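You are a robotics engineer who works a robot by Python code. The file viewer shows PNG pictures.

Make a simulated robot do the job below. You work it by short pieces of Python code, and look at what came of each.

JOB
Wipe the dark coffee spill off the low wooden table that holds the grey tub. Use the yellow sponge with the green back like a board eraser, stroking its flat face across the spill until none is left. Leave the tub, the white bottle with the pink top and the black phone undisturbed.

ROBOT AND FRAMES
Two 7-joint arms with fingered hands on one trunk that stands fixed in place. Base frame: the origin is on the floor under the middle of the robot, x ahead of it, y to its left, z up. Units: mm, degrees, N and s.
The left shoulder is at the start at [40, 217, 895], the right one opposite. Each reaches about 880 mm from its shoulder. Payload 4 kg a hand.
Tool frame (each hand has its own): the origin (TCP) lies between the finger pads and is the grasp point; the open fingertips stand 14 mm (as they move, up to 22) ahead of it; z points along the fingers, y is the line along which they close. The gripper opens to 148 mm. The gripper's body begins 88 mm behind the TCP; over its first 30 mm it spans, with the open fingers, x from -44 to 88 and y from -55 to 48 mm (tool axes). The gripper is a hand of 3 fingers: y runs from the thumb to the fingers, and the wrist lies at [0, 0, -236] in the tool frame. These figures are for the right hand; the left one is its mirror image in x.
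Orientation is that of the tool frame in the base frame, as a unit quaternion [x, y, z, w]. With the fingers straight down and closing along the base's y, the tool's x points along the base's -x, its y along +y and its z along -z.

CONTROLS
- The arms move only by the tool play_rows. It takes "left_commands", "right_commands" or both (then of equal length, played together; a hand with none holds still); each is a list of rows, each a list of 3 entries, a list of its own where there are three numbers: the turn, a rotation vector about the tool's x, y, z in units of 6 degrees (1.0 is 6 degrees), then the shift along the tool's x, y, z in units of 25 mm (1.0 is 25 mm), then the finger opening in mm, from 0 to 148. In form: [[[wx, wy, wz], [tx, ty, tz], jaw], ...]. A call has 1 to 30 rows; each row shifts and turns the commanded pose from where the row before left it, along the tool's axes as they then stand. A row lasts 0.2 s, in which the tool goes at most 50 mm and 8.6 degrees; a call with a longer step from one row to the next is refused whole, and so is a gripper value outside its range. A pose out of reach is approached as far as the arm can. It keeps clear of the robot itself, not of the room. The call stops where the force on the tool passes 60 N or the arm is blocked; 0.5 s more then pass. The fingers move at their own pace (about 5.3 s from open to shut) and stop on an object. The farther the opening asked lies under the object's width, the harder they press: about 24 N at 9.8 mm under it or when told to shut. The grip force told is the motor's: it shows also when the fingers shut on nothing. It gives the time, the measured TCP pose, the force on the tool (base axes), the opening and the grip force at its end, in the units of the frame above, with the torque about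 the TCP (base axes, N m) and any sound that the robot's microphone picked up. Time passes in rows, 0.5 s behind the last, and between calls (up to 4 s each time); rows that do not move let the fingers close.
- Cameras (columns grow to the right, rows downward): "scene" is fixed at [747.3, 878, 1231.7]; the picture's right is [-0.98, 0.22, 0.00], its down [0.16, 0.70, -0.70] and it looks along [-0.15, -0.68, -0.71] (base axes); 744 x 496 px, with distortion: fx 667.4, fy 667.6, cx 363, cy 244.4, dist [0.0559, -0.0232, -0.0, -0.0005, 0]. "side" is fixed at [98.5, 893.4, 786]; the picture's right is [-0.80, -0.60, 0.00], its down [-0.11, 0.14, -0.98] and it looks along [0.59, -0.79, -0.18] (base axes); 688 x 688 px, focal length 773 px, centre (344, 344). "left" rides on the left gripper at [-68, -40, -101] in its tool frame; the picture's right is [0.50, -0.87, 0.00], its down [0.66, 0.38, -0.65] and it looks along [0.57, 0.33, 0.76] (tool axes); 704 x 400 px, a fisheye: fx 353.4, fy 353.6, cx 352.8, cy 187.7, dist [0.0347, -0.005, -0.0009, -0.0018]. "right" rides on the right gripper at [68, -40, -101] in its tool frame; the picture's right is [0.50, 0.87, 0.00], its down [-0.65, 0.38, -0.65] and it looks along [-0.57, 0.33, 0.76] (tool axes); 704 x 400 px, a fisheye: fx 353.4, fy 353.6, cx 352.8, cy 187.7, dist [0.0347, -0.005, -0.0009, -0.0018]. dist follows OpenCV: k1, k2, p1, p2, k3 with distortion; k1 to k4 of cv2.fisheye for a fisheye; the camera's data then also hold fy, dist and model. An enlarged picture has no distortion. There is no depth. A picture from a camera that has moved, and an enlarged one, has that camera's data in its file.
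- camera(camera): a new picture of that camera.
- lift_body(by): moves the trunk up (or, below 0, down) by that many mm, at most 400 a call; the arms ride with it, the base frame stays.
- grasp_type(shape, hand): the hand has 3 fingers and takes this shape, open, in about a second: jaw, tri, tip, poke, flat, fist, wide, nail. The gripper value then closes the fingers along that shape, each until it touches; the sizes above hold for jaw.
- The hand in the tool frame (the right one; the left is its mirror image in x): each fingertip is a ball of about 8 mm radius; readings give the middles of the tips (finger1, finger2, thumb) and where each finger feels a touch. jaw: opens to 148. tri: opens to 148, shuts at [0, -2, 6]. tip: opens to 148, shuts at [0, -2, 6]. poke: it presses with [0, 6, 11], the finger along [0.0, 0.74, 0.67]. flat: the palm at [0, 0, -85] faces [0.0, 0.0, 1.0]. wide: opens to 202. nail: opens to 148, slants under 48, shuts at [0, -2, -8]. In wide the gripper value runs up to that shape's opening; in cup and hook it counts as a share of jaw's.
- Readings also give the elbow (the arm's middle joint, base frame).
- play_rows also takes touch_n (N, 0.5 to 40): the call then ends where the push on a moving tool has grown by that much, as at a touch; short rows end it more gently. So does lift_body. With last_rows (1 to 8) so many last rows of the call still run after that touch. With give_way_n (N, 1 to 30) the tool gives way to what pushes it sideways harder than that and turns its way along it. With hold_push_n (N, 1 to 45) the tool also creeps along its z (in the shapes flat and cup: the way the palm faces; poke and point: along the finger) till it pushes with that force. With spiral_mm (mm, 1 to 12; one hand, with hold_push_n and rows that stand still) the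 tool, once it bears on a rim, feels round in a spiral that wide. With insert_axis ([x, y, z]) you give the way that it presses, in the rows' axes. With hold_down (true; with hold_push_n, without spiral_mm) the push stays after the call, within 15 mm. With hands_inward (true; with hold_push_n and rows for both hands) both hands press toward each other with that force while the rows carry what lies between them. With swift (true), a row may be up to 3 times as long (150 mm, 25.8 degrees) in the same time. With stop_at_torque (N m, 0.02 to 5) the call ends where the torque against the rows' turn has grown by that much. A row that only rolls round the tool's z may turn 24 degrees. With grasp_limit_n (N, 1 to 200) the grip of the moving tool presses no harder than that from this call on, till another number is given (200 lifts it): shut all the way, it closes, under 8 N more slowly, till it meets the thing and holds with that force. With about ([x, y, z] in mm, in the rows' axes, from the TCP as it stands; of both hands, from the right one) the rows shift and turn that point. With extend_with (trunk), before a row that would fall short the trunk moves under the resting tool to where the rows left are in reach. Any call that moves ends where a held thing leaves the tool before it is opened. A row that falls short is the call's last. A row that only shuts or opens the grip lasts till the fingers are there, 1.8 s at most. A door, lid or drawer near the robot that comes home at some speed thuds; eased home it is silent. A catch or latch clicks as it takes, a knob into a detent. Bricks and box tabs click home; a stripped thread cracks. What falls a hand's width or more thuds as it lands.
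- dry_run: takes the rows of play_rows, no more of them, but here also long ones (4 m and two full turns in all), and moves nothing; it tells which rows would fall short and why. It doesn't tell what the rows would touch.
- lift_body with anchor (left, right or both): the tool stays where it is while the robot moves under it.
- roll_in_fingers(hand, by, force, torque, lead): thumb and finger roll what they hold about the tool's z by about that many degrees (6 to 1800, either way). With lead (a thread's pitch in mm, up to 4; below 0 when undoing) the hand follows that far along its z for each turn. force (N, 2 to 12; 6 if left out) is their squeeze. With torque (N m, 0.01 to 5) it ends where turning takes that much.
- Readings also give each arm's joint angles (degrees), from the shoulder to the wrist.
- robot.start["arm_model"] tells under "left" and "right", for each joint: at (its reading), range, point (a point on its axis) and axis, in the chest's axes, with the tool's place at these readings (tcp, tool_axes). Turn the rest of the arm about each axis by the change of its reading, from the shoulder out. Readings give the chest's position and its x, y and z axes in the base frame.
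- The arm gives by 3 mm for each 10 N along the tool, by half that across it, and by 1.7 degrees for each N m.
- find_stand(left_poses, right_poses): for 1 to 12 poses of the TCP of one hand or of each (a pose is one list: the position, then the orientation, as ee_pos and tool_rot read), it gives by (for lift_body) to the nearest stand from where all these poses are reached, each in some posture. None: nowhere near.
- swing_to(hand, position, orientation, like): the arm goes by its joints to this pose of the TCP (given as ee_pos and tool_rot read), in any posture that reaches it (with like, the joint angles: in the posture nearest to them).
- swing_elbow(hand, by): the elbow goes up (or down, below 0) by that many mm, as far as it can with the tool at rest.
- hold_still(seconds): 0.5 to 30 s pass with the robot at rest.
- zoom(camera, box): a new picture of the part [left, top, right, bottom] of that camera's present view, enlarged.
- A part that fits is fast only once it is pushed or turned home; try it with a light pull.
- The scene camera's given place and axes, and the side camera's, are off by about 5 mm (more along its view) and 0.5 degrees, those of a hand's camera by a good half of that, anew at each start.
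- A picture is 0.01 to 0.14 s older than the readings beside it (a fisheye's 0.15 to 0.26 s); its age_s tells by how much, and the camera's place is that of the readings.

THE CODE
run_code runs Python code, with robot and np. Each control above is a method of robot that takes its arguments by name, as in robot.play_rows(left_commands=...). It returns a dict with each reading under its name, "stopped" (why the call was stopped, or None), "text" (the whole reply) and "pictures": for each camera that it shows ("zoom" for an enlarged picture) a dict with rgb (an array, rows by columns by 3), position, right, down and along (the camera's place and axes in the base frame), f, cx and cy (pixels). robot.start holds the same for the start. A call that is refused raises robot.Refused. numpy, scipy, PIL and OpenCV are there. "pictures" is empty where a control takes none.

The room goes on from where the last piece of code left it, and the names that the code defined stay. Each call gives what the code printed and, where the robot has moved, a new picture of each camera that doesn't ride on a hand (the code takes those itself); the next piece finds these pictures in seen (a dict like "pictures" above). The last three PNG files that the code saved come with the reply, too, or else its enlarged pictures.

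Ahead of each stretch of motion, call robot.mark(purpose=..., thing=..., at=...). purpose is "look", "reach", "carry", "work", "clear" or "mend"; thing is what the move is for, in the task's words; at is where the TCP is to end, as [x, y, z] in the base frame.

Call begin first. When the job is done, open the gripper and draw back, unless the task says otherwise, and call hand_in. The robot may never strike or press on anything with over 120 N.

Request:
begin()

```text
The code runs in /workdir/runs/start0.
time_s: 0.0
left_ee_pos: [337.8, 416.6, 780.5]
left_tool_rot: [0.0, 1.0, -0.001, 0.0]
left_wrist_force: [0.2, 1.4, -0.3]
left_torque: [-0.02, 0.02, 0.03]
left_width: 147.9
left_grasp_force: 0.1
left_shape: jaw
left_fingertips: [[-70.4, 41.3, 5.5], [71.7, 40.6, 5.5], [-0.1, -81.5, 5.7]]
left_joint angles: [-4.7, 121.3, 4.6, 121.2, -88.7, 87.6, -85.6]
left_elbow: [87.2, 530.6, 1082.5]
right_ee_pos: [490.6, 89.3, 723.8]
right_tool_rot: [0.001, 1.0, 0.0, 0.0]
right_wrist_force: [-0.2, 0.6, -0.1]
right_torque: [-0.01, -0.02, 0.0]
right_width: 147.9
right_grasp_force: 0.1
right_shape: jaw
right_fingertips: [[70.6, 41.3, 5.7], [-70.7, 41.1, 5.5], [-0.4, -82.5, 5.9]]
right_joint angles: [99.0, -1.2, -90.6, 76.9, 134.8, -111.1, 24.2]
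right_elbow: [398.8, -178.4, 951.1]
trunk travel left (down, up): [-66.0, 440.0]
chest position: [3.6, 2.0, 893.3]
chest axes: [[1.0, -0.0002, -0.0038], [0.0002, 1.0, -0.0022], [0.0038, 0.0022, 1.0]]
at 0 s; pictures: scene, side
```

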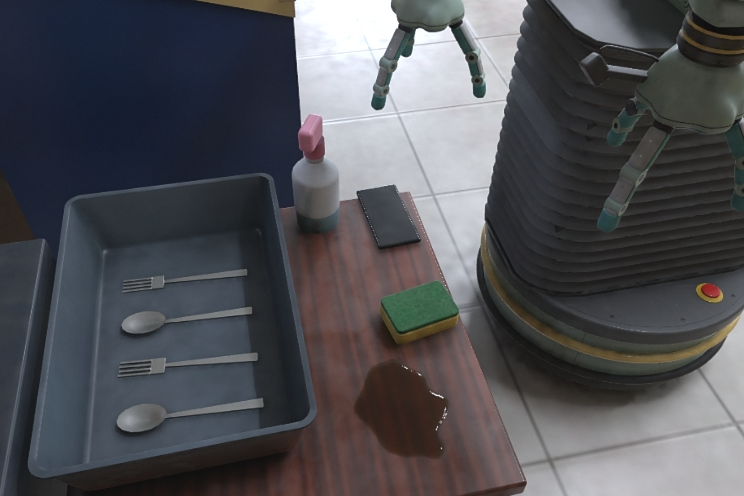

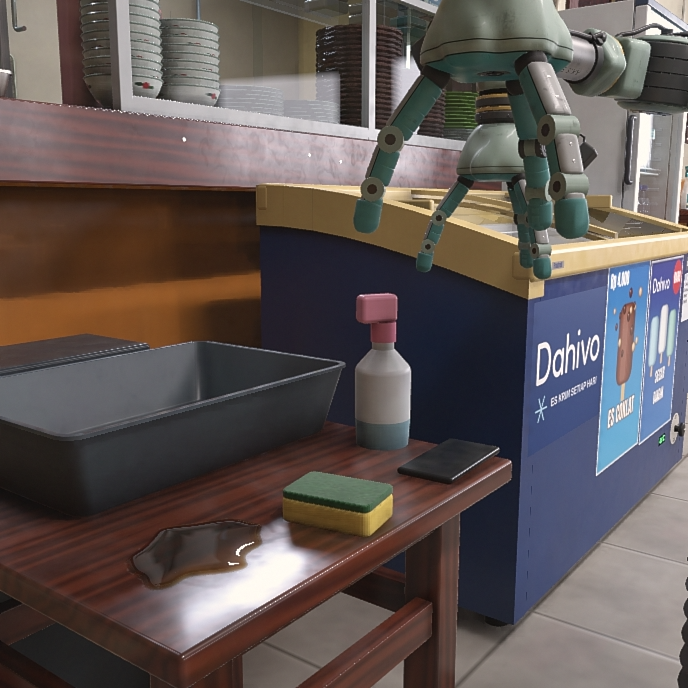

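```python
from PIL import Image
import cv2
print(robot.start.keys())
for k,v in robot.start['pictures'].items():
    print(k,{a:b for a,b in v.items() if a!='rgb'})
z1=robot.zoom(camera='scene',box=[330,260,510,480])
z2=robot.zoom(camera='side',box=[110,420,410,620])
for i,z in enumerate([z1,z2]):
    p=z['pictures']['zoom']
    print({a:b for a,b in p.items() if a!='rgb'},p['rgb'].shape)
    Image.fromarray(p['rgb']).save(f'z{i}.png')
print(robot.start['arm_model'])
```

```text
dict_keys(['stopped', 'text', 'time_s', 'left_ee_pos', 'left_tool_rot', 'left_wrist_force', 'left_torque', 'left_width', 'left_grasp_force', 'left_shape', 'left_fingertips', 'left_joint angles', 'left_elbow', 'right_ee_pos', 'right_tool_rot', 'right_wrist_force', 'right_torque', 'right_width', 'right_grasp_force', 'right_shape', 'right_fingertips', 'right_joint angles', 'right_elbow', 'trunk travel left (down, up)', 'chest position', 'chest axes', 'pictures', 'arm_model'])
scene {'position': array([ 747.3,  878. , 1231.7]), 'right': array([-0.9758,  0.2188,  0.    ]), 'down': array([ 0.1562,  0.6967, -0.7001]), 'along': array([-0.1532, -0.6832, -0.714 ]), 'f': 667.4, 'cx': 363.0, 'cy': 244.4, 'fy': 667.6, 'dist': array([ 0.0559, -0.0232, -0.    , -0.0005,  0.    ]), 'model': 'radial', 'age_s': 0.04}
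right {'position': array([420.8,  48.7, 826.6]), 'right': array([-0.4997,  0.8661, -0.0021]), 'down': array([0.6545, 0.3793, 0.654 ]), 'along': array([ 0.5673,  0.3254, -0.7565]), 'f': 353.4, 'cx': 352.8, 'cy': 187.7, 'fy': 353.6, 'dist': array([ 0.0347, -0.005 , -0.0009, -0.0018]), 'model': 'fisheye', 'age_s': 0.208}
left {'position': array([404.6, 377.5, 880.9]), 'right': array([-0.5009, -0.8655,  0.0012]), 'down': array([-0.6539,  0.3794,  0.6546]), 'along': array([-0.567 ,  0.3271, -0.756 ]), 'f': 353.4, 'cx': 352.8, 'cy': 187.7, 'fy': 353.6, 'dist': array([ 0.0347, -0.005 , -0.0009, -0.0018]), 'model': 'fisheye', 'age_s': 0.225}
side {'position': array([ 98.5, 893.4, 786. ]), 'right': array([-0.7984, -0.6022,  0.    ]), 'down': array([-0.1081,  0.1434, -0.9837]), 'along': array([ 0.5924, -0.7854, -0.1796]), 'f': 773.2, 'cx': 344.0, 'cy': 344.0, 'age_s': 0.076}
{'position': array([ 747.3,  878. , 1231.7]), 'right': array([-0.9758,  0.2188,  0.    ]), 'down': array([ 0.1562,  0.6967, -0.7001]), 'along': array([-0.1532, -0.6832, -0.714 ]), 'f': 1528.7, 'cx': 241.8, 'cy': -35.8, 'age_s': 0.04} (500, 744, 3)
{'position': array([ 98.5, 893.4, 786. ]), 'right': array([-0.7984, -0.6022,  0.    ]), 'down': array([-0.1081,  0.1434, -0.9837]), 'along': array([ 0.5924, -0.7854, -0.1796]), 'f': 1773.1, 'cx': 536.6, 'cy': -59.6, 'age_s': 0.076} (688, 688, 3)
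{'left': {'at': [-4.73, 121.34, 4.64, 121.24, -88.72, 87.57, -85.63], 'range': [[-66.0, 170.0], [-23.0, 147.0], [-147.0, 147.0], [2.0, 144.0], [-164.0, 164.0], [-164.0, 164.0], [-172.0, 172.0]], 'point': [[36.6, 144.4, 1.3], [36.6, 214.6, 1.4], [41.1, 308.1, 58.4], [81.6, 524.9, 191.2], [172.2, 503.6, 179.7], [329.6, 413.3, 127.2], [329.9, 413.4, 72.2]], 'axis': [[0.0, -1.0, -0.0022], [0.9969, 0.0002, -0.0787], [-0.0409, -0.853, -0.5203], [0.0137, 0.5202, -0.8539], [-0.833, 0.4783, 0.2781], [0.0625, 0.8618, 0.5034], [-0.0066, -0.0033, 1.0]], 'slides': [False, False, False, False, False, False, False], 'tcp': [331.1, 414.0, -108.5], 'tool_axes': [[-1.0, -0.0002, -0.0066], [-0.0002, 1.0, 0.0033], [0.0066, 0.0033, -1.0]]}, 'right': {'at': [98.99, -1.22, -90.57, 76.85, 134.82, -111.13, 24.21], 'range': [[-66.0, 170.0], [-23.0, 147.0], [-147.0, 147.0], [2.0, 144.0], [-164.0, 164.0], [-164.0, 164.0], [-172.0, 172.0]], 'point': [[36.6, -148.4, 0.6], [36.6, -218.5, 0.5], [144.7, -216.2, 18.0], [396.4, -180.8, 58.6], [443.7, -100.1, 65.7], [482.5, 84.7, 70.5], [483.0, 85.0, 15.5]], 'axis': [[0.0, -1.0, -0.0022], [0.1601, 0.0022, -0.9871], [0.9869, 0.021, 0.1601], [-0.1603, 0.0078, 0.987], [0.2055, 0.9783, 0.0256], [0.7936, 0.3575, -0.4924], [0.0081, 0.0039, -1.0]], 'slides': [False, False, False, False, False, False, False], 'tcp': [484.5, 85.7, -165.2], 'tool_axes': [[-1.0, -0.0006, -0.0081], [-0.0006, 1.0, 0.0039], [0.0081, 0.0039, -1.0]]}}
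at 0 s; pictures: z0.png, z1.png
```

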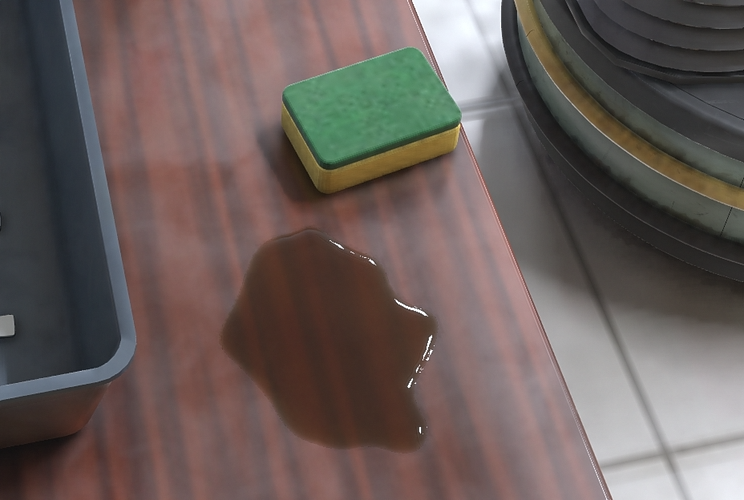

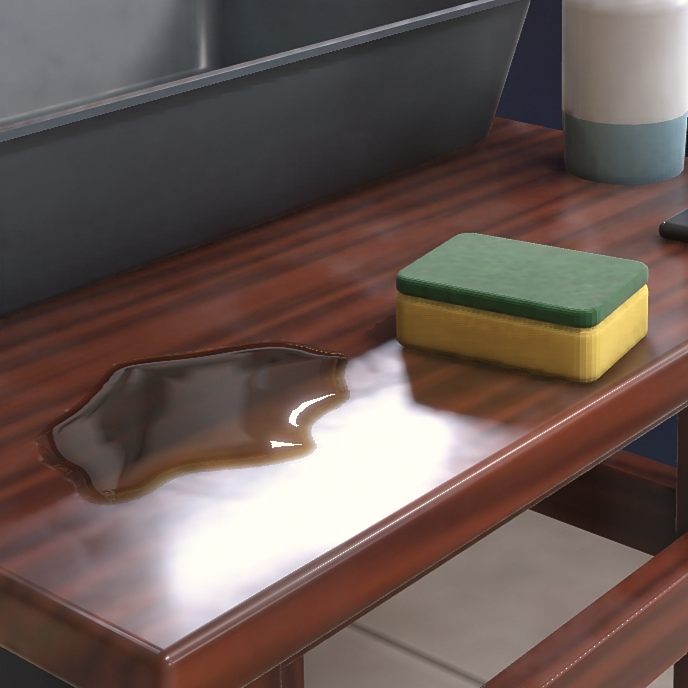

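```python
def ray(p,u,v):
    f=p['f'];fy=p.get('fy',f)
    K=np.array([[f,0,p['cx']],[0,fy,p['cy']],[0,0,1.]])
    pt=np.array([[[u,v]]],float)
    if p.get('model')=='fisheye':
        x,y=cv2.fisheye.undistortPoints(pt,K,np.array(p['dist'],float))[0,0]
    elif p.get('model')=='radial':
        x,y=cv2.undistortPoints(pt,K,np.array(p['dist'],float))[0,0]
    else:
        x,y=(u-p['cx'])/f,(v-p['cy'])/fy
    d=np.array(p['right'])*x+np.array(p['down'])*y+np.array(p['along'])
    return np.array(p['position'],float),d/np.linalg.norm(d)
def onz(p,u,v,z):
    o,d=ray(p,u,v);return o+d*(z-o[2])/d[2]
def tri(*rs):
    A=np.zeros((3,3));b=np.zeros(3)
    for o,d in rs:
        M=np.eye(3)-np.outer(d,d);A+=M;b+=M@o
    X=np.linalg.solve(A,b)
    return X,[float(np.linalg.norm(np.cross(X-o,d))) for o,d in rs]
def proj(p,X):
    X=np.atleast_2d(np.array(X,float))-np.array(p['position'])
    c=np.stack([X@p['right'],X@p['down'],X@p['along']],1)
    f=p['f'];fy=p.get('fy',f)
    K=np.array([[f,0,p['cx']],[0,fy,p['cy']],[0,0,1.]])
    if p.get('model')=='fisheye':
        return cv2.fisheye.projectPoints(c[None],np.zeros(3),np.zeros(3),K,np.array(p['dist'],float))[0][0]
    d=np.array(p['dist'],float) if p.get('model')=='radial' else np.zeros(5)
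    return cv2.projectPoints(c,np.zeros(3),np.zeros(3),K,d)[0][:,0]
np.set_printoptions(precision=1,suppress=True)
A=z1['pictures']['zoom'];B=z2['pictures']['zoom']
S0=robot.start['pictures']['scene'];D0=robot.start['pictures']['side']
# sponge top corners
for n,a,b in [('far+x,-y',(281,88),(462,230)),('-x,-y',(416,44),(654,263)),('-x,+y',(465,117),(592,313)),('+x,+y',(325,167),(392,274)),('bottom +x+y',(325,196),(394,346)),('bottom -x+y',(460,149),(590,385)),('spill tip',(422,450),(105,503))]:
    print(n,*tri(ray(A,*a),ray(B,*b)))
print('table corner',*tri(ray(S0,526,483),ray(D0,182,657)))
print('table corner2',*tri(ray(S0,410,192),ray(D0,512,461)))
Image.fromarray(robot.start['pictures']['left']['rgb']).save('l.png')
Image.fromarray(robot.start['pictures']['right']['rgb']).save('r.png')
```

```text
far+x,-y [592.1 295.9 509.8] [0.21046575387651945, 0.21046575387644806]
-x,-y [499.8 277.9 508.9] [1.0462009073218734, 1.0462009073218674]
-x,+y [488.4 340.7 509.1] [1.1095203358848242, 1.1095203358847276]
+x,+y [580.5 358.5 509.7] [1.3799394416460702, 1.3799394416460244]
bottom +x+y [579.3 357.9 478. ] [0.27726304051555917, 0.2772630405156083]
bottom -x+y [488.6 341.5 478.5] [1.0080078139969255, 1.0080078139969773]
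spill tip [570.1 524.2 477.2] [2.4483243061752544, 2.448324306175254]
table corner [483.1 573.5 475.1] [2.7935766084993996, 2.7935766084993183]
table corner2 [478.6  49.1 475.8] [0.2250603036567293, 0.22506030365663496]
at 0 s; pictures: l.png, r.png
```

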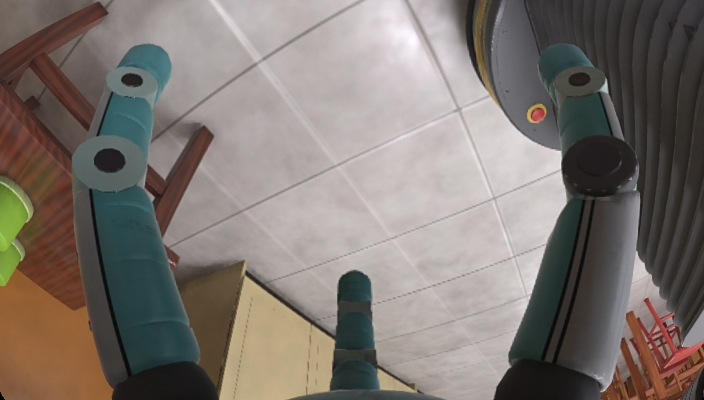

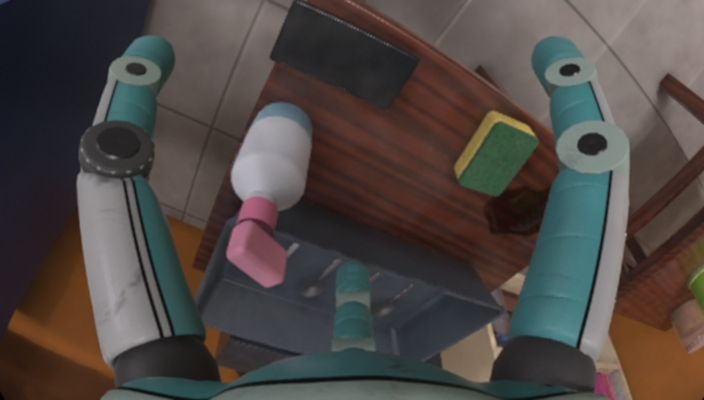

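```python
ZT=477.5
def topview(p,z=ZT,x0=440,x1=800,y0=20,y1=620,s=1.6):
    # image: up=+x, left=+y
    W=int((y1-y0)*s);H=int((x1-x0)*s)
    ys=y1-np.arange(W)/s;xs=x1-np.arange(H)/s
    YY,XX=np.meshgrid(ys,xs)
    P=np.stack([XX.ravel(),YY.ravel(),np.full(XX.size,z)],1)
    uv=proj(p,P).reshape(H,W,2).astype(np.float32)
    im=cv2.remap(p['rgb'],uv[...,0],uv[...,1],cv2.INTER_CUBIC)
    return im
def grid(im,x0=440,x1=800,y0=20,y1=620,s=1.6,step=50):
    im=im.copy()
    for x in range(int(np.ceil(x0/step))*step,x1,step):
        r=int((x1-x)*s);cv2.line(im,(0,r),(im.shape[1],r),(255,255,0),1);cv2.putText(im,str(x),(2,r-2),0,0.4,(255,255,255))
    for y in range(int(np.ceil(y0/step))*step,y1,step):
        c=int((y1-y)*s);cv2.line(im,(c,0),(c,im.shape[0]),(255,255,0),1);cv2.putText(im,str(y),(c+2,12),0,0.4,(255,255,255))
    return im
Image.fromarray(grid(topview(S0))).save('t1.png')
Image.fromarray(grid(topview(D0))).save('t2.png')
sp=[(312,229),(345,244),(378,262),(394,296),(430,313),(438,330),(425,365),(414,390),(426,425),(422,450),(370,447),(325,447),(290,430),(260,385),(222,342),(235,305),(256,253),(280,236)]
SP=np.array([onz(A,*q,ZT) for q in sp]);print(SP[:,:2])
# tub rim
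print('tub rim corner',*tri(ray(S0,271,174),ray(D0,346,363)))
print('tub rim corner',*tri(ray(S0,316,420),ray(D0,70,438)))
print('bottle top',*tri(ray(S0,311,125),ray(D0,376,294)))
print(onz(S0,318,222,ZT))
```

```text
[[592.9 379.2]
 [576.7 393.6]
 [561.3 409.7]
 [558.8 433.6]
 [542.1 448.7]
 [541.1 460.1]
 [554.7 479.4]
 [565.1 492.6]
 [564.9 513.7]
 [571.3 526.9]
 [597.5 519.2]
 [620.7 514. ]
 [636.4 500.6]
 [646.  471.4]
 [660.6 441.1]
 [648.5 419.6]
 [629.  388.2]
 [612.5 379.8]]
tub rim corner [712.   73.2 574.3] [2.0031335608054652, 2.003133560805664]
tub rim corner [714.8 497.8 571.9] [0.7463949615852227, 0.7463949615854303]
bottle top [647.9  97.7 673.8] [0.46973991979863583, 0.46973991979861823]
[646.1  90.2 477.5]
at 0 s; pictures: t1.png, t2.png
```

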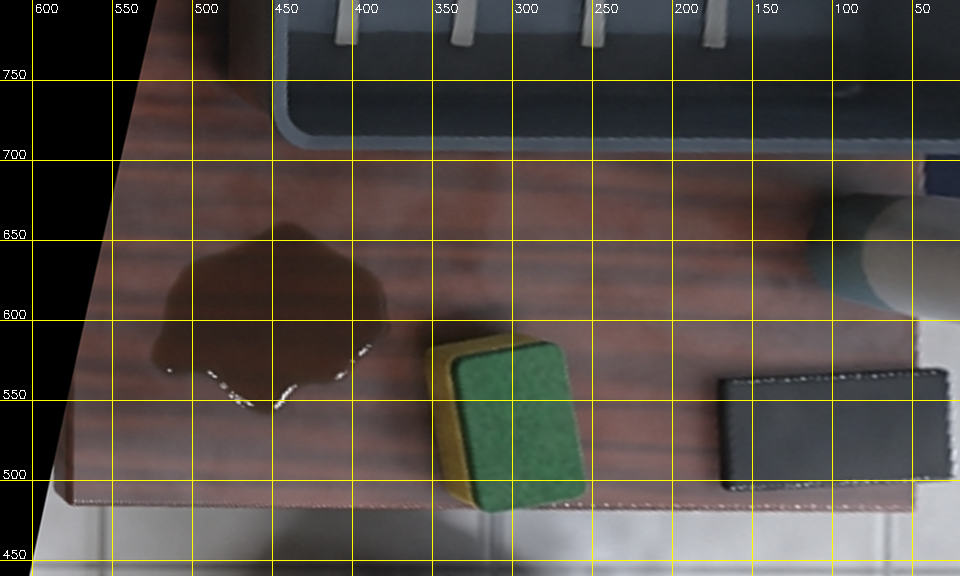

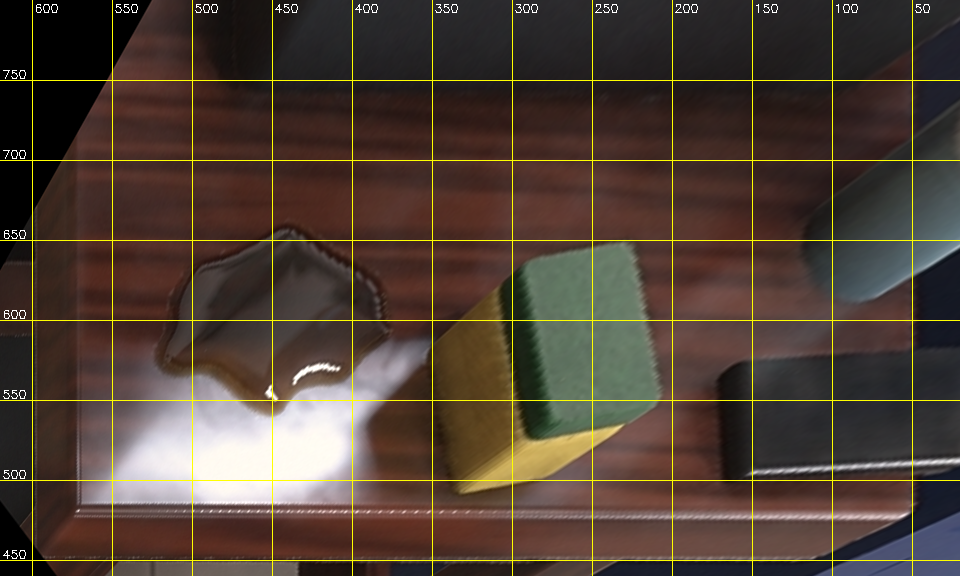

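```python
from scipy.spatial.transform import Rotation as Rot, Slerp
R0=Rot.from_quat([0,1,0,0])
def yawR(a): return Rot.from_euler('z',a,degrees=True)*R0
def mkrows(p,R,poses):
    rows=[];p=np.array(p,float)
    for q,Q,j in poses:
        q=np.array(q,float)
        w=(R.inv()*Q).as_rotvec(degrees=True)/6
        t=R.inv().apply(q-p)/25
        rows.append([w.tolist(),t.tolist(),float(j)]);p=q;R=Q
    return rows
def cur(r): return np.array(r['left_ee_pos'],float),Rot.from_quat(r['left_tool_rot'])
p,R=cur(robot.start)
for ya,yb in [(-79,-90),(-19,-30),(101,90)]:
    poses=[((531,316,580),yawR(ya),110),((531,316,502),yawR(ya),110),((565,335,502),yawR(yb),110),((565,540,502),yawR(yb),110),((620,540,502),yawR(yb),110),((620,335,502),yawR(yb),110)]
    d=robot.dry_run(left_commands=mkrows(p,R,poses));print(ya,d['text'])
z3=robot.zoom(camera='scene',box=[360,270,484,353])['pictures']['zoom']
z4=robot.zoom(camera='side',box=[275,440,400,565])['pictures']['zoom']
z5=robot.zoom(camera='right',box=[420,100,580,210])['pictures']['zoom']
for i,z in enumerate([z3,z4,z5]): Image.fromarray(z['rgb']).save(f'z{i}.png')
```

```text
-79 left hand would fall short: row 2, 3, 4, 5, 6 (row 2: joint 1, 2 at its end (1 is at the shoulder); short by 73.0 mm and 0.0 degrees; another posture of the arm reaches the last pose; with extend_with the robot looks for a place from which the rows are in reach)
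left fingertips at the last pose, as now bent (base frame): [[659.0, 265.0, 497.0], [659.0, 407.0, 498.0], [536.0, 336.0, 497.0]]
-19 left hand would fall short: row 2, 3, 4, 5, 6 (row 2: joint 1, 2 at its end (1 is at the shoulder); short by 71.0 mm and 0.0 degrees; another posture of the arm reaches the last pose; with extend_with the robot looks for a place from which the rows are in reach)
left fingertips at the last pose, as now bent (base frame): [[700.0, 336.0, 497.0], [577.0, 407.0, 498.0], [577.0, 265.0, 497.0]]
101 left hand would fall short: row 2, 3, 4, 5, 6 (row 2: joint 1, 2 at its end (1 is at the shoulder); short by 72.0 mm and 0.0 degrees; another posture of the arm reaches the last pose; with extend_with the robot looks for a place from which the rows are in reach)
left fingertips at the last pose, as now bent (base frame): [[577.0, 407.0, 498.0], [577.0, 265.0, 497.0], [700.0, 336.0, 497.0]]
at 0 s; pictures: scene, side, z0.png, z1.png, z2.png
```

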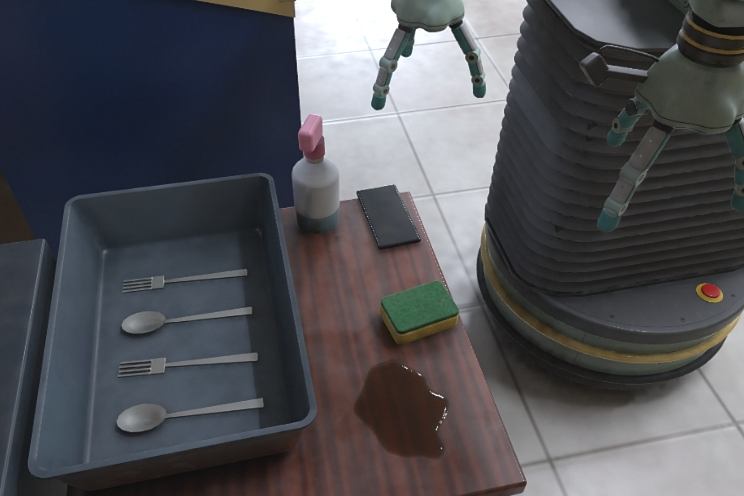

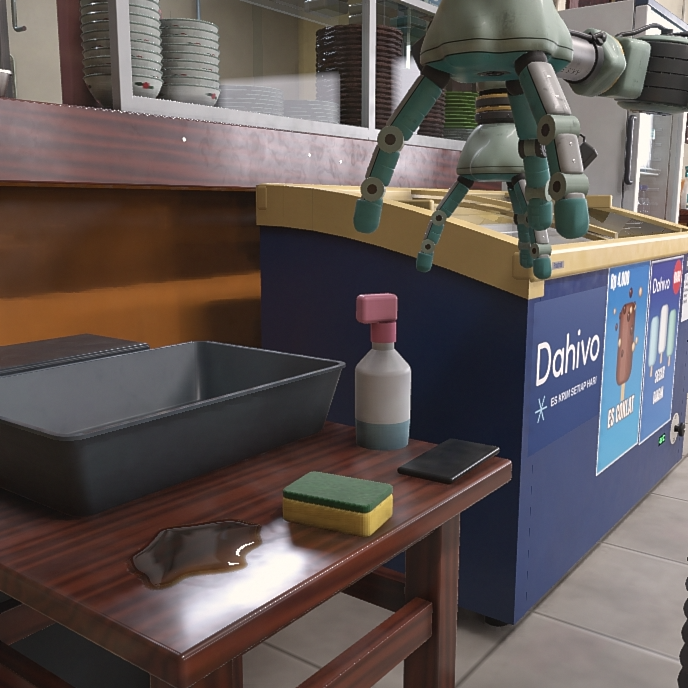

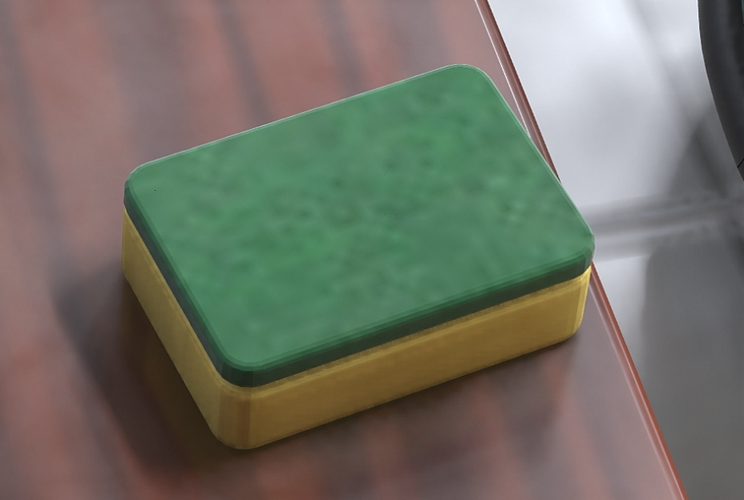

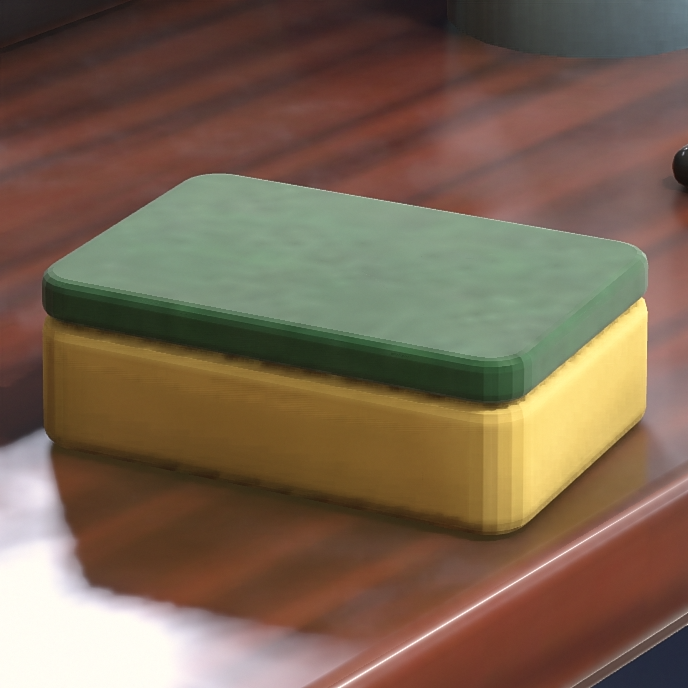

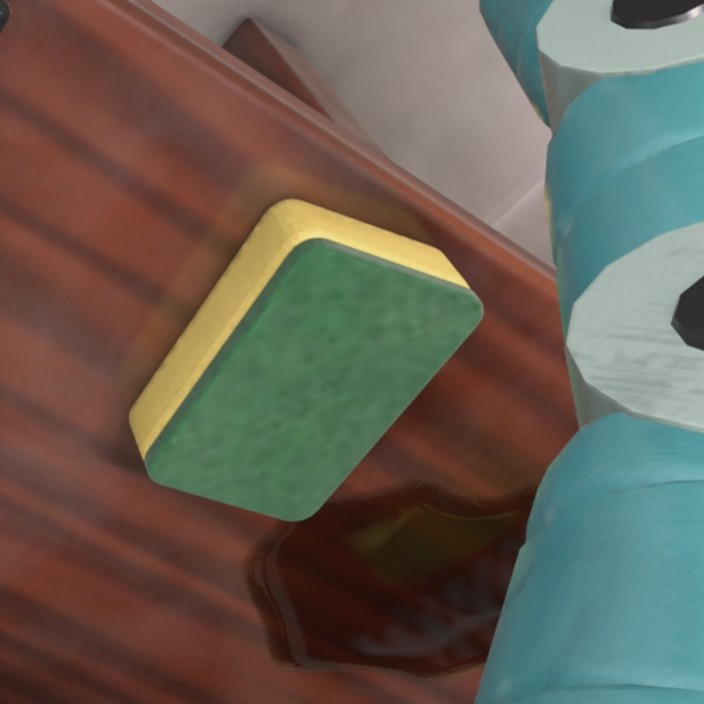

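```python
AM=robot.start['arm_model']['left']
CP=np.array(robot.start['chest position']);CA=np.array(robot.start['chest axes']).T
def fk(q,cp=CP,ca=CA):
    T=np.eye(4);pts=[]
    for i in range(7):
        a=np.array(AM['axis'][i]);a=a/np.linalg.norm(a);c=np.array(AM['point'][i])
        pts.append(cp+ca@(T[:3,:3]@c+T[:3,3]))
        Rm=Rot.from_rotvec(a*np.radians(q[i]-AM['at'][i])).as_matrix()
        Ti=np.eye(4);Ti[:3,:3]=Rm;Ti[:3,3]=c-Rm@c
        T=T@Ti
    p=cp+ca@(T[:3,:3]@np.array(AM['tcp'])+T[:3,3])
    Rm=ca@T[:3,:3]@np.array(AM['tool_axes']).T
    return p,Rot.from_matrix(Rm),np.array(pts)
from scipy.optimize import least_squares
lo,hi=np.array(AM['range']).T
q0=np.array(AM['at'])
print(fk(q0)[0],fk(q0)[2])
def ik(p,R,qi,w=0.02,qref=None):
    qref=qi if qref is None else qref
    def res(q):
        a,b,_=fk(q);return np.r_[a-p,(b*R.inv()).as_rotvec()*400,w*(q-qref)]
    s=least_squares(res,np.clip(qi,lo+1,hi-1),bounds=(lo,hi));return s.x,np.linalg.norm(s.fun[:6])
rng=np.random.default_rng(0)
for ya in (-79,):
    sols=[]
    for k in range(60):
        qi=q0 if k==0 else rng.uniform(lo,hi)
        q,e=ik(np.array([531,316,502.]),yawR(ya),qi)
        if e<1: sols.append(q)
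    sols.sort(key=lambda q:np.abs(q-q0).sum())
    for q in sols[:30]: print(q,fk(q)[2][3],'margin',np.minimum(q-lo,hi-q).min().round(1))
for z,n in [(z3,'a'),(z5,'b'),(z4,'c')]:
    Image.fromarray(grid(topview(z,509.5,470,610,250,390,5),470,610,250,390,5,20)).save(n+'.png')
```

```text
[334.4 415.7 782.6] [[  40.2  146.4  894.1]
 [  40.2  216.6  894.1]
 [  45.   310.2  950.9]
 [  86.   527.3 1083. ]
 [ 176.6  506.  1071.2]
 [ 333.8  415.5 1018.3]
 [ 333.9  415.5  963.3]]
[  74.4   46.1  -93.6   83.  -125.1   88.1 -156.2] [304.9 458.7 818.5] margin 15.8
[  93.2   40.9 -127.5   83.   -99.7   64.8 -147.8] [332.7 437.6 892.4] margin 19.5
[  96.2   39.  -133.7   83.   -94.3   60.2 -147.1] [338.6 429.2 905.7] margin 13.3
[ 101.8   33.5 -147.    83.   -80.5   49.9 -147.7] [352.5 404.5 933.5] margin 0.0
[ 101.8   33.5 -147.    83.   -80.5   49.9 -147.7] [352.5 404.5 933.5] margin 0.0
[ 95.8 -15.5 132.8  83.  -87.5 -58.7 -33.9] [398.5 140.4 910. ] margin 7.5
[ 101.8   -8.5  147.    83.  -106.2  -45.7  -31.8] [401.5 178.8 943.8] margin 0.0
[ 101.8   -8.5  147.    83.  -106.2  -45.7  -31.8] [401.5 178.8 943.8] margin 0.0
[ 40.   -3.3  24.4  83.1  85.4 164.   89.6] [296.1 207.7 631.8] margin 0.0
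[ 40.   -3.3  24.3  83.   85.5 164.   89.7] [296.1 207.9 631.8] margin 0.0
[ 45.3 -11.8  39.2  83.   84.1 146.1  92.9] [313.5 160.5 656.4] margin 11.2
[  51.3  -17.5   52.4   83.1   -0.9 -132.1   11.9] [329.3 129.4 686.3] margin 5.5
[ 36.6  17.6  -6.   83.  125.8 164.  120.8] [272.6 324.  631.7] margin 0.0
[ 62.9 -23.   73.9  83.   78.8 111.5  98.5] [353.5 100.4 743.5] margin 0.0
[  47.9  -14.6   45.3   83.    10.6 -139.6   21.2] [320.8 145.  669.3] margin 8.4
[ 37.8  23.6 -15.   83.  146.3 153.  138.6] [270.4 355.4 644.9] margin 11.0
[ 81.7 -23.  106.1  83.   71.8  82.9 105.1] [382.9 100.3 835.6] margin 0.0
[ 81.7 -23.  106.1  83.   71.8  82.9 105.1] [382.9 100.3 835.7] margin 0.0
[ 83.2 -22.6 108.8  83.   71.   80.6 105.8] [384.9 102.6 843.3] margin 0.4
[ 40.   29.1 -24.3  83.  164.  142.9 153.5] [270.4 383.2 662.6] margin 0.0
[ 95.3 -15.9 131.7  83.   61.6  59.7 114.2] [398.1 138.2 907.2] margin 7.1
[  37.    19.9   -9.5   83.    94.6 -159.6   88.5] [271.4 336.5 636.2] margin 4.4
[  36.9   19.5   -8.8   83.    94.6 -160.4   88.6] [271.6 334.2 635.3] margin 3.6
[  36.6   17.6   -6.    83.    94.4 -164.    89.3] [272.6 323.9 631.7] margin 0.0
[  36.6   17.6   -6.    83.    94.5 -164.    89.4] [272.5 324.1 631.7] margin 0.0
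[  62.4   45.1  -72.9   83.   103.1 -102.1   78.7] [291.  454.9 772.9] margin 60.9
[101.8  -8.5 147.   83.   50.   45.7 124.4] [401.5 178.9 943.8] margin 0.0
[  79.2   45.6 -101.9   83.   108.3  -82.6   73.9] [310.9 457.  836.5] margin 45.1
[  81.    45.3 -105.    83.   108.9  -80.6   73.3] [313.2 455.9 843.2] margin 42.0
[ 100.1   35.5 -142.6   83.   122.7  -53.4   61.1] [347.7 413.8 924.6] margin 4.4
at 0 s; pictures: a.png, b.png, c.png
```

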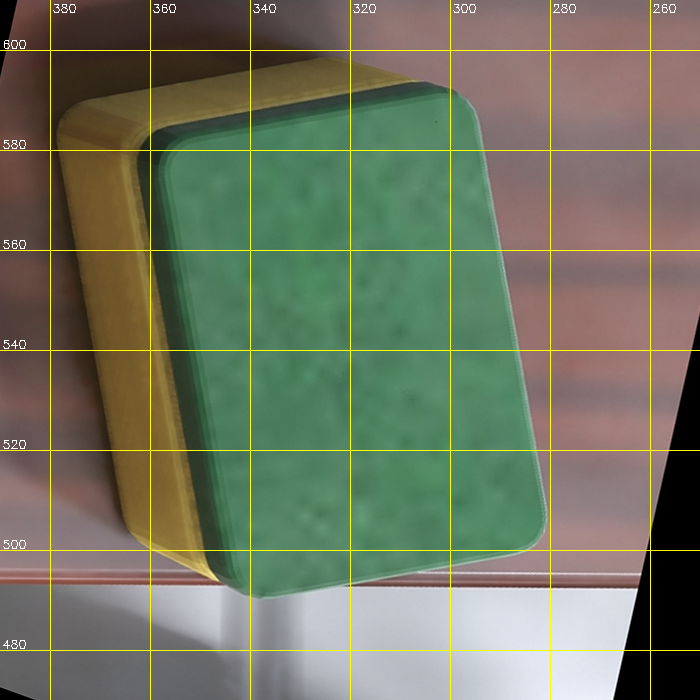

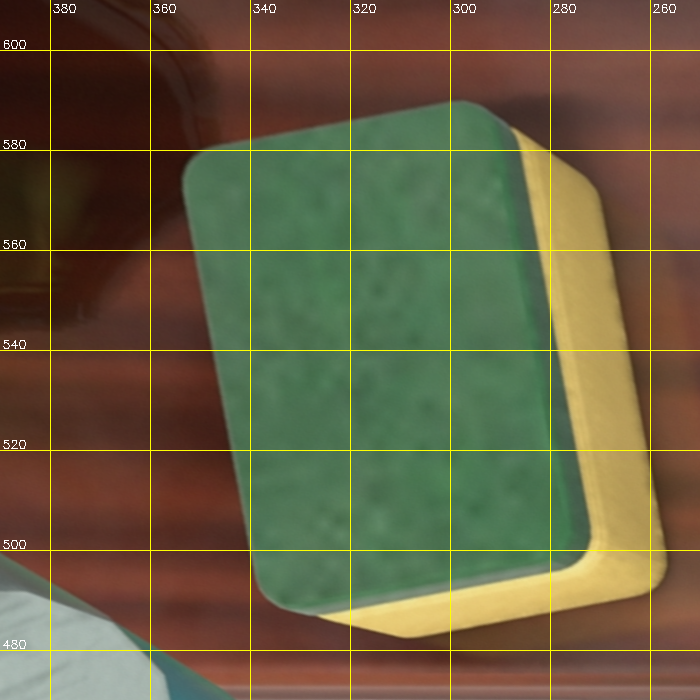

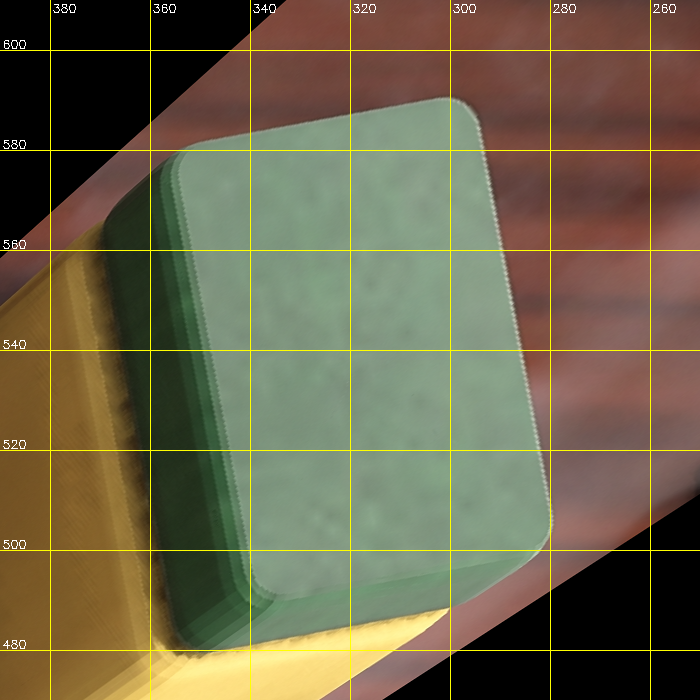

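```python
for ya in (-80,-20,40,100):
    print('yaw',ya)
    qg,e=ik(np.array([531,316,580.]),yawR(ya),np.array([85,50,-105,88,-110,78,-150+ya+80.]))
    print(' pre',qg,e.round(1),fk(qg)[2][3])
    q=qg
    for P,yy in [((531,316,502),ya),((570,335,502),ya),((570,540,502),ya),((620,540,502),ya),((620,335,502),ya)]:
        q,e=ik(np.array(P,float),yawR(yy),q);print('  ',P,q,e.round(1),fk(q)[2][3])
    if ya in(-80,-20):
      for t in np.linspace(0,1,9):
        a,b,pts=fk(q0+(qg-q0)*t);print('    sw',a,np.degrees(np.arccos(-b.apply([0,0,1])[2])).round(1),pts[3])
```

```text
yaw -80
 pre [  92.6   47.3 -109.2   88.3 -112.8   86.5 -154.8] 0.0 [309.3 465.5 896.7]
   (531, 316, 502) [  83.2   44.8 -108.8   83.  -114.2   78.  -152.6] 0.0 [316.4 453.9 851.6]
   (570, 335, 502) [  82.4   40.8 -107.8   69.5 -109.8   78.9 -163.2] 0.0 [332.  433.2 846.1]
   (570, 540, 502) [  94.1   50.8 -134.9   66.1  -90.    59.  -172. ] 67.1 [288.6 486.2 890.9]
   (620, 540, 502) [  91.5   46.5 -132.    59.7  -90.    59.8 -172. ] 91.7 [308.7 465.9 881.3]
   (620, 335, 502) [  87.    30.4 -122.9   52.3  -90.    72.1 -172. ] 6.9 [366.8 379.7 860.6]
    sw [334.4 415.7 782.6] 0.2 [  86.   527.3 1083. ]
    sw [331.3 454.8 751.8] 7.1 [  52.6  557.  1029.5]
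    sw [335.6 468.5 705.6] 13.7 [ 43.1 575.5 968.5]
    sw [351.7 456.6 654.8] 19.2 [ 58.3 582.3 910.1]
    sw [378.4 424.8 609.9] 22.6 [ 95.3 577.7 863.7]
    sw [411.4 383.2 577.4] 23.0 [147.5 562.3 836.7]
    sw [447.3 344.2 560.1] 19.5 [206.6 537.5 833.2]
    sw [486.3 319.4 559.5] 11.9 [263.3 504.7 854.1]
    sw [531. 316. 580.] 0.0 [309.3 465.5 896.7]
yaw -20
 pre [  92.6   47.3 -109.2   88.3 -112.8   86.5  -94.8] 0.0 [309.3 465.5 896.7]
   (531, 316, 502) [  83.2   44.8 -108.8   83.  -114.2   78.   -92.6] 0.0 [316.4 453.9 851.6]
   (570, 335, 502) [  82.4   40.8 -107.8   69.5 -109.8   78.9 -103.2] 0.0 [332.  433.2 846.1]
   (570, 540, 502) [  76.4   41.6 -102.7   26.5  -99.3   84.7 -150.9] 0.0 [323.3 437.1 819.1]
   (620, 540, 502) [  75.7   32.9 -101.3   10.9  -98.6   86.1 -158.1] 31.4 [351.6 390.3 808.9]
   (620, 335, 502) [  79.4   31.7 -102.5   48.5 -108.9   83.6 -117.1] 0.0 [360.  383.1 827.7]
    sw [334.4 415.7 782.6] 0.2 [  86.   527.3 1083. ]
    sw [331.3 454.8 751.8] 7.1 [  52.6  557.  1029.5]
    sw [335.6 468.5 705.6] 13.7 [ 43.1 575.5 968.5]
    sw [351.7 456.6 654.8] 19.2 [ 58.3 582.3 910.1]
    sw [378.4 424.8 609.9] 22.6 [ 95.3 577.7 863.7]
    sw [411.4 383.2 577.4] 23.0 [147.5 562.3 836.7]
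    sw [447.3 344.2 560.1] 19.5 [206.6 537.5 833.2]
    sw [486.3 319.4 559.5] 11.9 [263.3 504.7 854.1]
    sw [531. 316. 580.] 0.0 [309.3 465.5 896.7]
yaw 40
 pre [  92.6   47.3 -109.2   88.3 -112.8   86.5  -34.8] 0.0 [309.3 465.5 896.7]
   (531, 316, 502) [  83.2   44.8 -108.8   83.  -114.2   78.   -32.6] 0.0 [316.4 453.9 851.6]
   (570, 335, 502) [  82.4   40.8 -107.8   69.5 -109.8   78.9  -43.2] 0.0 [332.  433.2 846.1]
   (570, 540, 502) [  76.4   41.6 -102.7   26.5  -99.3   84.7  -90.9] 0.0 [323.3 437.1 819.1]
   (620, 540, 502) [  75.7   32.9 -101.4   10.9  -98.5   86.1  -98.1] 31.4 [351.6 390.3 808.9]
   (620, 335, 502) [  79.4   31.6 -102.6   48.5 -108.8   83.6  -57.1] 0.0 [360.  383.1 827.9]
yaw 100
 pre [  92.6   47.3 -109.2   88.3 -112.8   86.5   25.2] 0.0 [309.3 465.5 896.7]
   (531, 316, 502) [  83.2   44.8 -108.8   83.  -114.2   78.    27.4] 0.0 [316.4 453.9 851.6]
   (570, 335, 502) [  82.4   40.8 -107.8   69.5 -109.8   78.9   16.8] 0.0 [332.  433.2 846.1]
   (570, 540, 502) [  76.4   41.6 -102.7   26.5  -99.3   84.7  -30.9] 0.0 [323.3 437.1 819.1]
   (620, 540, 502) [  75.7   32.9 -101.4   10.9  -98.5   86.1  -38.1] 31.4 [351.6 390.3 808.9]
   (620, 335, 502) [  79.4   31.6 -102.6   48.5 -108.8   83.6    2.9] 0.0 [360.  383.1 827.9]
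at 0 s; pictures: none, as the robot has not moved
```

```python
path=[(580,350),(578,440),(560,525),(592,520),(612,485),(622,435),(610,350)]
for off,ph in [(-90,15),(-90,25),(-90,35),(150,15)]:
    print('off',off,'phi',ph)
    for q1 in (80,92):
      q=np.array([q1,44,-103 if q1==80 else -125,83,-110,75,-150+off+90.])
      for c in path:
        u=np.array([np.cos(np.radians(ph)),np.sin(np.radians(ph))])
        P=np.r_[np.array(c)-9*u,502]
        q,e=ik(P,yawR(ph+off),q);print('  ',c,q,e.round(1))
      print()
ps=[]
for c in path:
    ph=25;u=np.array([np.cos(np.radians(ph)),np.sin(np.radians(ph))])
    ps.append(np.r_[np.array(c)-9*u,500,yawR(ph-90).as_quat()].tolist())
print(robot.find_stand(left_poses=ps)['text'])
```

```text
off -90 phi 15
   (580, 350) [  81.8   41.5 -106.7   68.  -110.    79.5 -160.7] 0.0
   (578, 440) [  89.3   44.  -125.6   60.5  -90.2   68.7 -172. ] 6.8
   (560, 525) [  92.5   51.6 -131.2   64.8  -90.    63.1 -172. ] 39.2
   (592, 520) [  90.7   48.2 -129.1   60.3  -90.    63.9 -172. ] 52.2
   (612, 485) [  89.1   44.  -126.6   57.   -90.    66.3 -172. ] 45.9
   (622, 435) [  87.7   39.2 -124.2   54.   -90.    69.3 -172. ] 29.6
   (610, 350) [  87.9   33.5 -123.8   56.2  -89.9   71.1 -166.7] 0.0

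   (580, 350) [  87.    39.9 -117.7   68.  -100.5   72.7 -159. ] 0.0
   (578, 440) [  89.3   44.  -125.7   60.5  -90.1   68.6 -172. ] 6.8
   (560, 525) [  92.5   51.6 -131.2   64.8  -90.    63.1 -172. ] 39.2
   (592, 520) [  90.7   48.2 -129.1   60.3  -90.    63.9 -172. ] 52.2
   (612, 485) [  89.1   44.  -126.6   57.   -90.    66.3 -172. ] 45.9
   (622, 435) [  87.7   39.2 -124.2   54.   -90.    69.3 -172. ] 29.6
   (610, 350) [  87.9   33.5 -123.8   56.2  -89.9   71.1 -166.7] 0.0

off -90 phi 25
   (580, 350) [  81.4   41.4 -105.8   67.9 -110.7   80.  -150.8] 0.0
   (578, 440) [  80.3   45.8 -105.2   57.5 -106.4   80.1 -166.4] 0.0
   (560, 525) [  87.7   50.3 -123.8   56.   -90.1   69.5 -172. ] 17.9
   (592, 520) [  86.5   46.5 -122.5   51.3  -90.    70.2 -172. ] 31.9
   (612, 485) [  85.3   41.8 -120.7   47.4  -90.    72.4 -172. ] 26.5
   (622, 435) [  84.2   36.4 -119.2   43.5  -90.    75.2 -172. ] 10.9
   (610, 350) [  86.5   34.  -120.    56.1  -93.8   73.2 -156.6] 0.0

   (580, 350) [  86.8   39.8 -117.2   67.9 -100.9   73.  -148.9] 0.0
   (578, 440) [  85.1   44.5 -116.5   57.5  -96.7   74.3 -165.3] 0.0
   (560, 525) [  87.7   50.3 -123.9   56.   -90.    69.5 -172. ] 17.9
   (592, 520) [  86.5   46.5 -122.5   51.3  -90.    70.2 -172. ] 31.9
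   (612, 485) [  85.3   41.8 -120.7   47.4  -90.    72.4 -172. ] 26.5
   (622, 435) [  84.2   36.4 -119.2   43.5  -90.    75.2 -172. ] 10.9
   (610, 350) [  86.5   34.  -120.    56.1  -93.8   73.2 -156.6] 0.0

off -90 phi 35
   (580, 350) [  81.    41.3 -105.    67.7 -111.4   80.6 -140.9] 0.0
   (578, 440) [  79.9   45.6 -104.4   57.4 -107.2   80.5 -156.4] 0.0
   (560, 525) [  78.2   49.2 -103.4   46.5 -103.1   81.2 -171.9] 0.0
   (592, 520) [  82.6   43.4 -117.    40.6  -90.1   76.1 -172. ] 14.2
   (612, 485) [  81.8   38.2 -116.2   35.9  -90.    78.1 -172. ] 10.2
   (622, 435) [  81.7   33.3 -116.3   34.6  -90.2   79.4 -169.2] 0.0
   (610, 350) [  85.4   34.2 -117.3   55.9  -96.4   74.7 -146.8] 0.0

   (580, 350) [  86.5   39.7 -116.7   67.7 -101.3   73.4 -139. ] 0.0
   (578, 440) [  84.9   44.4 -116.    57.4  -97.1   74.6 -155.2] 0.0
   (560, 525) [  82.5   48.2 -114.9   46.5  -93.2   76.5 -171.2] 0.0
   (592, 520) [  82.6   43.4 -117.1   40.6  -90.1   76.1 -172. ] 14.2
   (612, 485) [  81.8   38.2 -116.2   35.9  -90.    78.1 -172. ] 10.2
   (622, 435) [  81.7   33.3 -116.3   34.6  -90.2   79.4 -169.2] 0.0
   (610, 350) [  85.4   34.2 -117.3   55.9  -96.4   74.7 -146.8] 0.0

off 150 phi 15
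   (580, 350) [  81.8   41.5 -106.7   68.  -110.    79.5   79.3] 0.0
   (578, 440) [  80.7   45.8 -106.1   57.4 -105.7   79.6   63.5] 0.0
   (560, 525) [  78.8   49.3 -105.1   46.3 -101.6   80.5   47.9] 0.0
   (592, 520) [  77.    39.1 -103.9   26.1  -98.8   84.6   36.2] 0.0
   (612, 485) [  77.2   34.4 -104.1   23.4  -99.1   85.3   38.2] 0.0
   (622, 435) [  78.8   34.6 -104.7   34.8 -101.7   83.5   50.2] 0.0
   (610, 350) [  80.7   36.2 -105.2   56.2 -107.9   81.3   71.8] 0.0

   (580, 350) [  87.    39.9 -117.7   68.  -100.5   72.7   81. ] 0.0
   (578, 440) [  85.3   44.5 -117.    57.4  -96.3   74.1   64.5] 0.0
   (560, 525) [  82.8   48.3 -115.8   46.3  -92.3   76.1   48.4] 0.0
   (592, 520) [  79.1   38.5 -113.9   26.1  -88.9   81.9   36.4] 0.0
   (612, 485) [  79.    33.9 -114.1   23.4  -89.1   82.9   38.3] 0.0
   (622, 435) [  81.4   33.8 -114.8   34.8  -91.6   79.8   50.6] 0.0
   (610, 350) [  84.9   34.9 -115.7   56.2  -97.9   75.5   73. ] 0.0

by: None
at 0 s; pictures: scene, side
```

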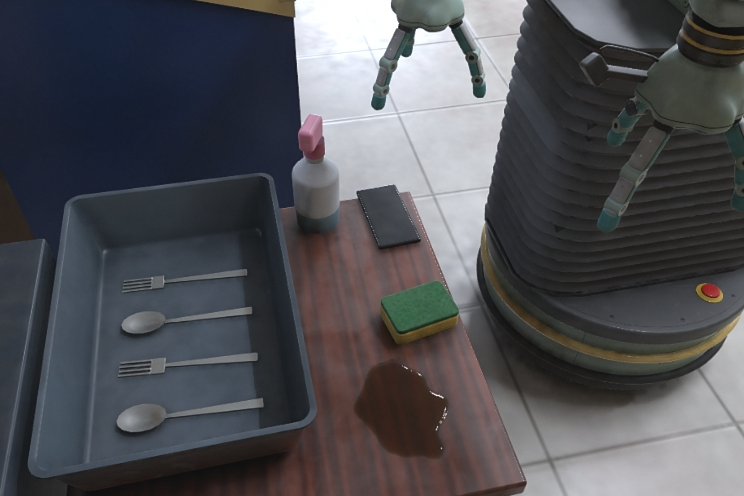

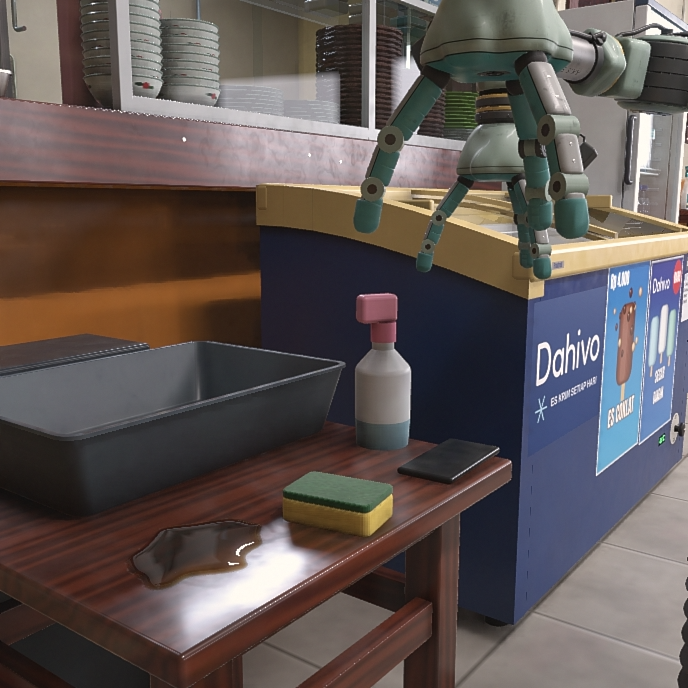

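```python
def tiltR(yaw,tilt,az):
    ax=np.array([np.sin(np.radians(az)),-np.cos(np.radians(az)),0])
    return Rot.from_rotvec(ax*np.radians(tilt))*yawR(yaw)
print(tiltR(160,5,0).apply([0,0,1]))
for yaw in (-65,165):
  for tilt in (0,5):
    out=[]
    for P in [(531,316),(570,350),(570,440),(551,521),(584,516),(604,481),(614,431),(602,346),(610,510),(620,540)]:
        r=robot.find_stand(left_poses=[np.r_[P,500,tiltR(yaw,tilt,20).as_quat()].tolist()])
        out.append((P,r.get('by')))
    print(yaw,tilt,out)
```

```text
[ 0.1  0.  -1. ]
-65 0 [((531, 316), 0.0), ((570, 350), 0.0), ((570, 440), 0.0), ((551, 521), None), ((584, 516), None), ((604, 481), None), ((614, 431), None), ((602, 346), 0.0), ((610, 510), None), ((620, 540), None)]
-65 5 [((531, 316), 0.0), ((570, 350), 0.0), ((570, 440), 0.0), ((551, 521), 0.0), ((584, 516), None), ((604, 481), None), ((614, 431), 0.0), ((602, 346), 0.0), ((610, 510), None), ((620, 540), None)]
165 0 [((531, 316), 0.0), ((570, 350), 0.0), ((570, 440), 0.0), ((551, 521), None), ((584, 516), None), ((604, 481), None), ((614, 431), None), ((602, 346), 0.0), ((610, 510), None), ((620, 540), None)]
165 5 [((531, 316), 0.0), ((570, 350), 0.0), ((570, 440), 0.0), ((551, 521), 0.0), ((584, 516), None), ((604, 481), None), ((614, 431), 0.0), ((602, 346), 0.0), ((610, 510), None), ((620, 540), None)]
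at 0 s; pictures: scene, side
```

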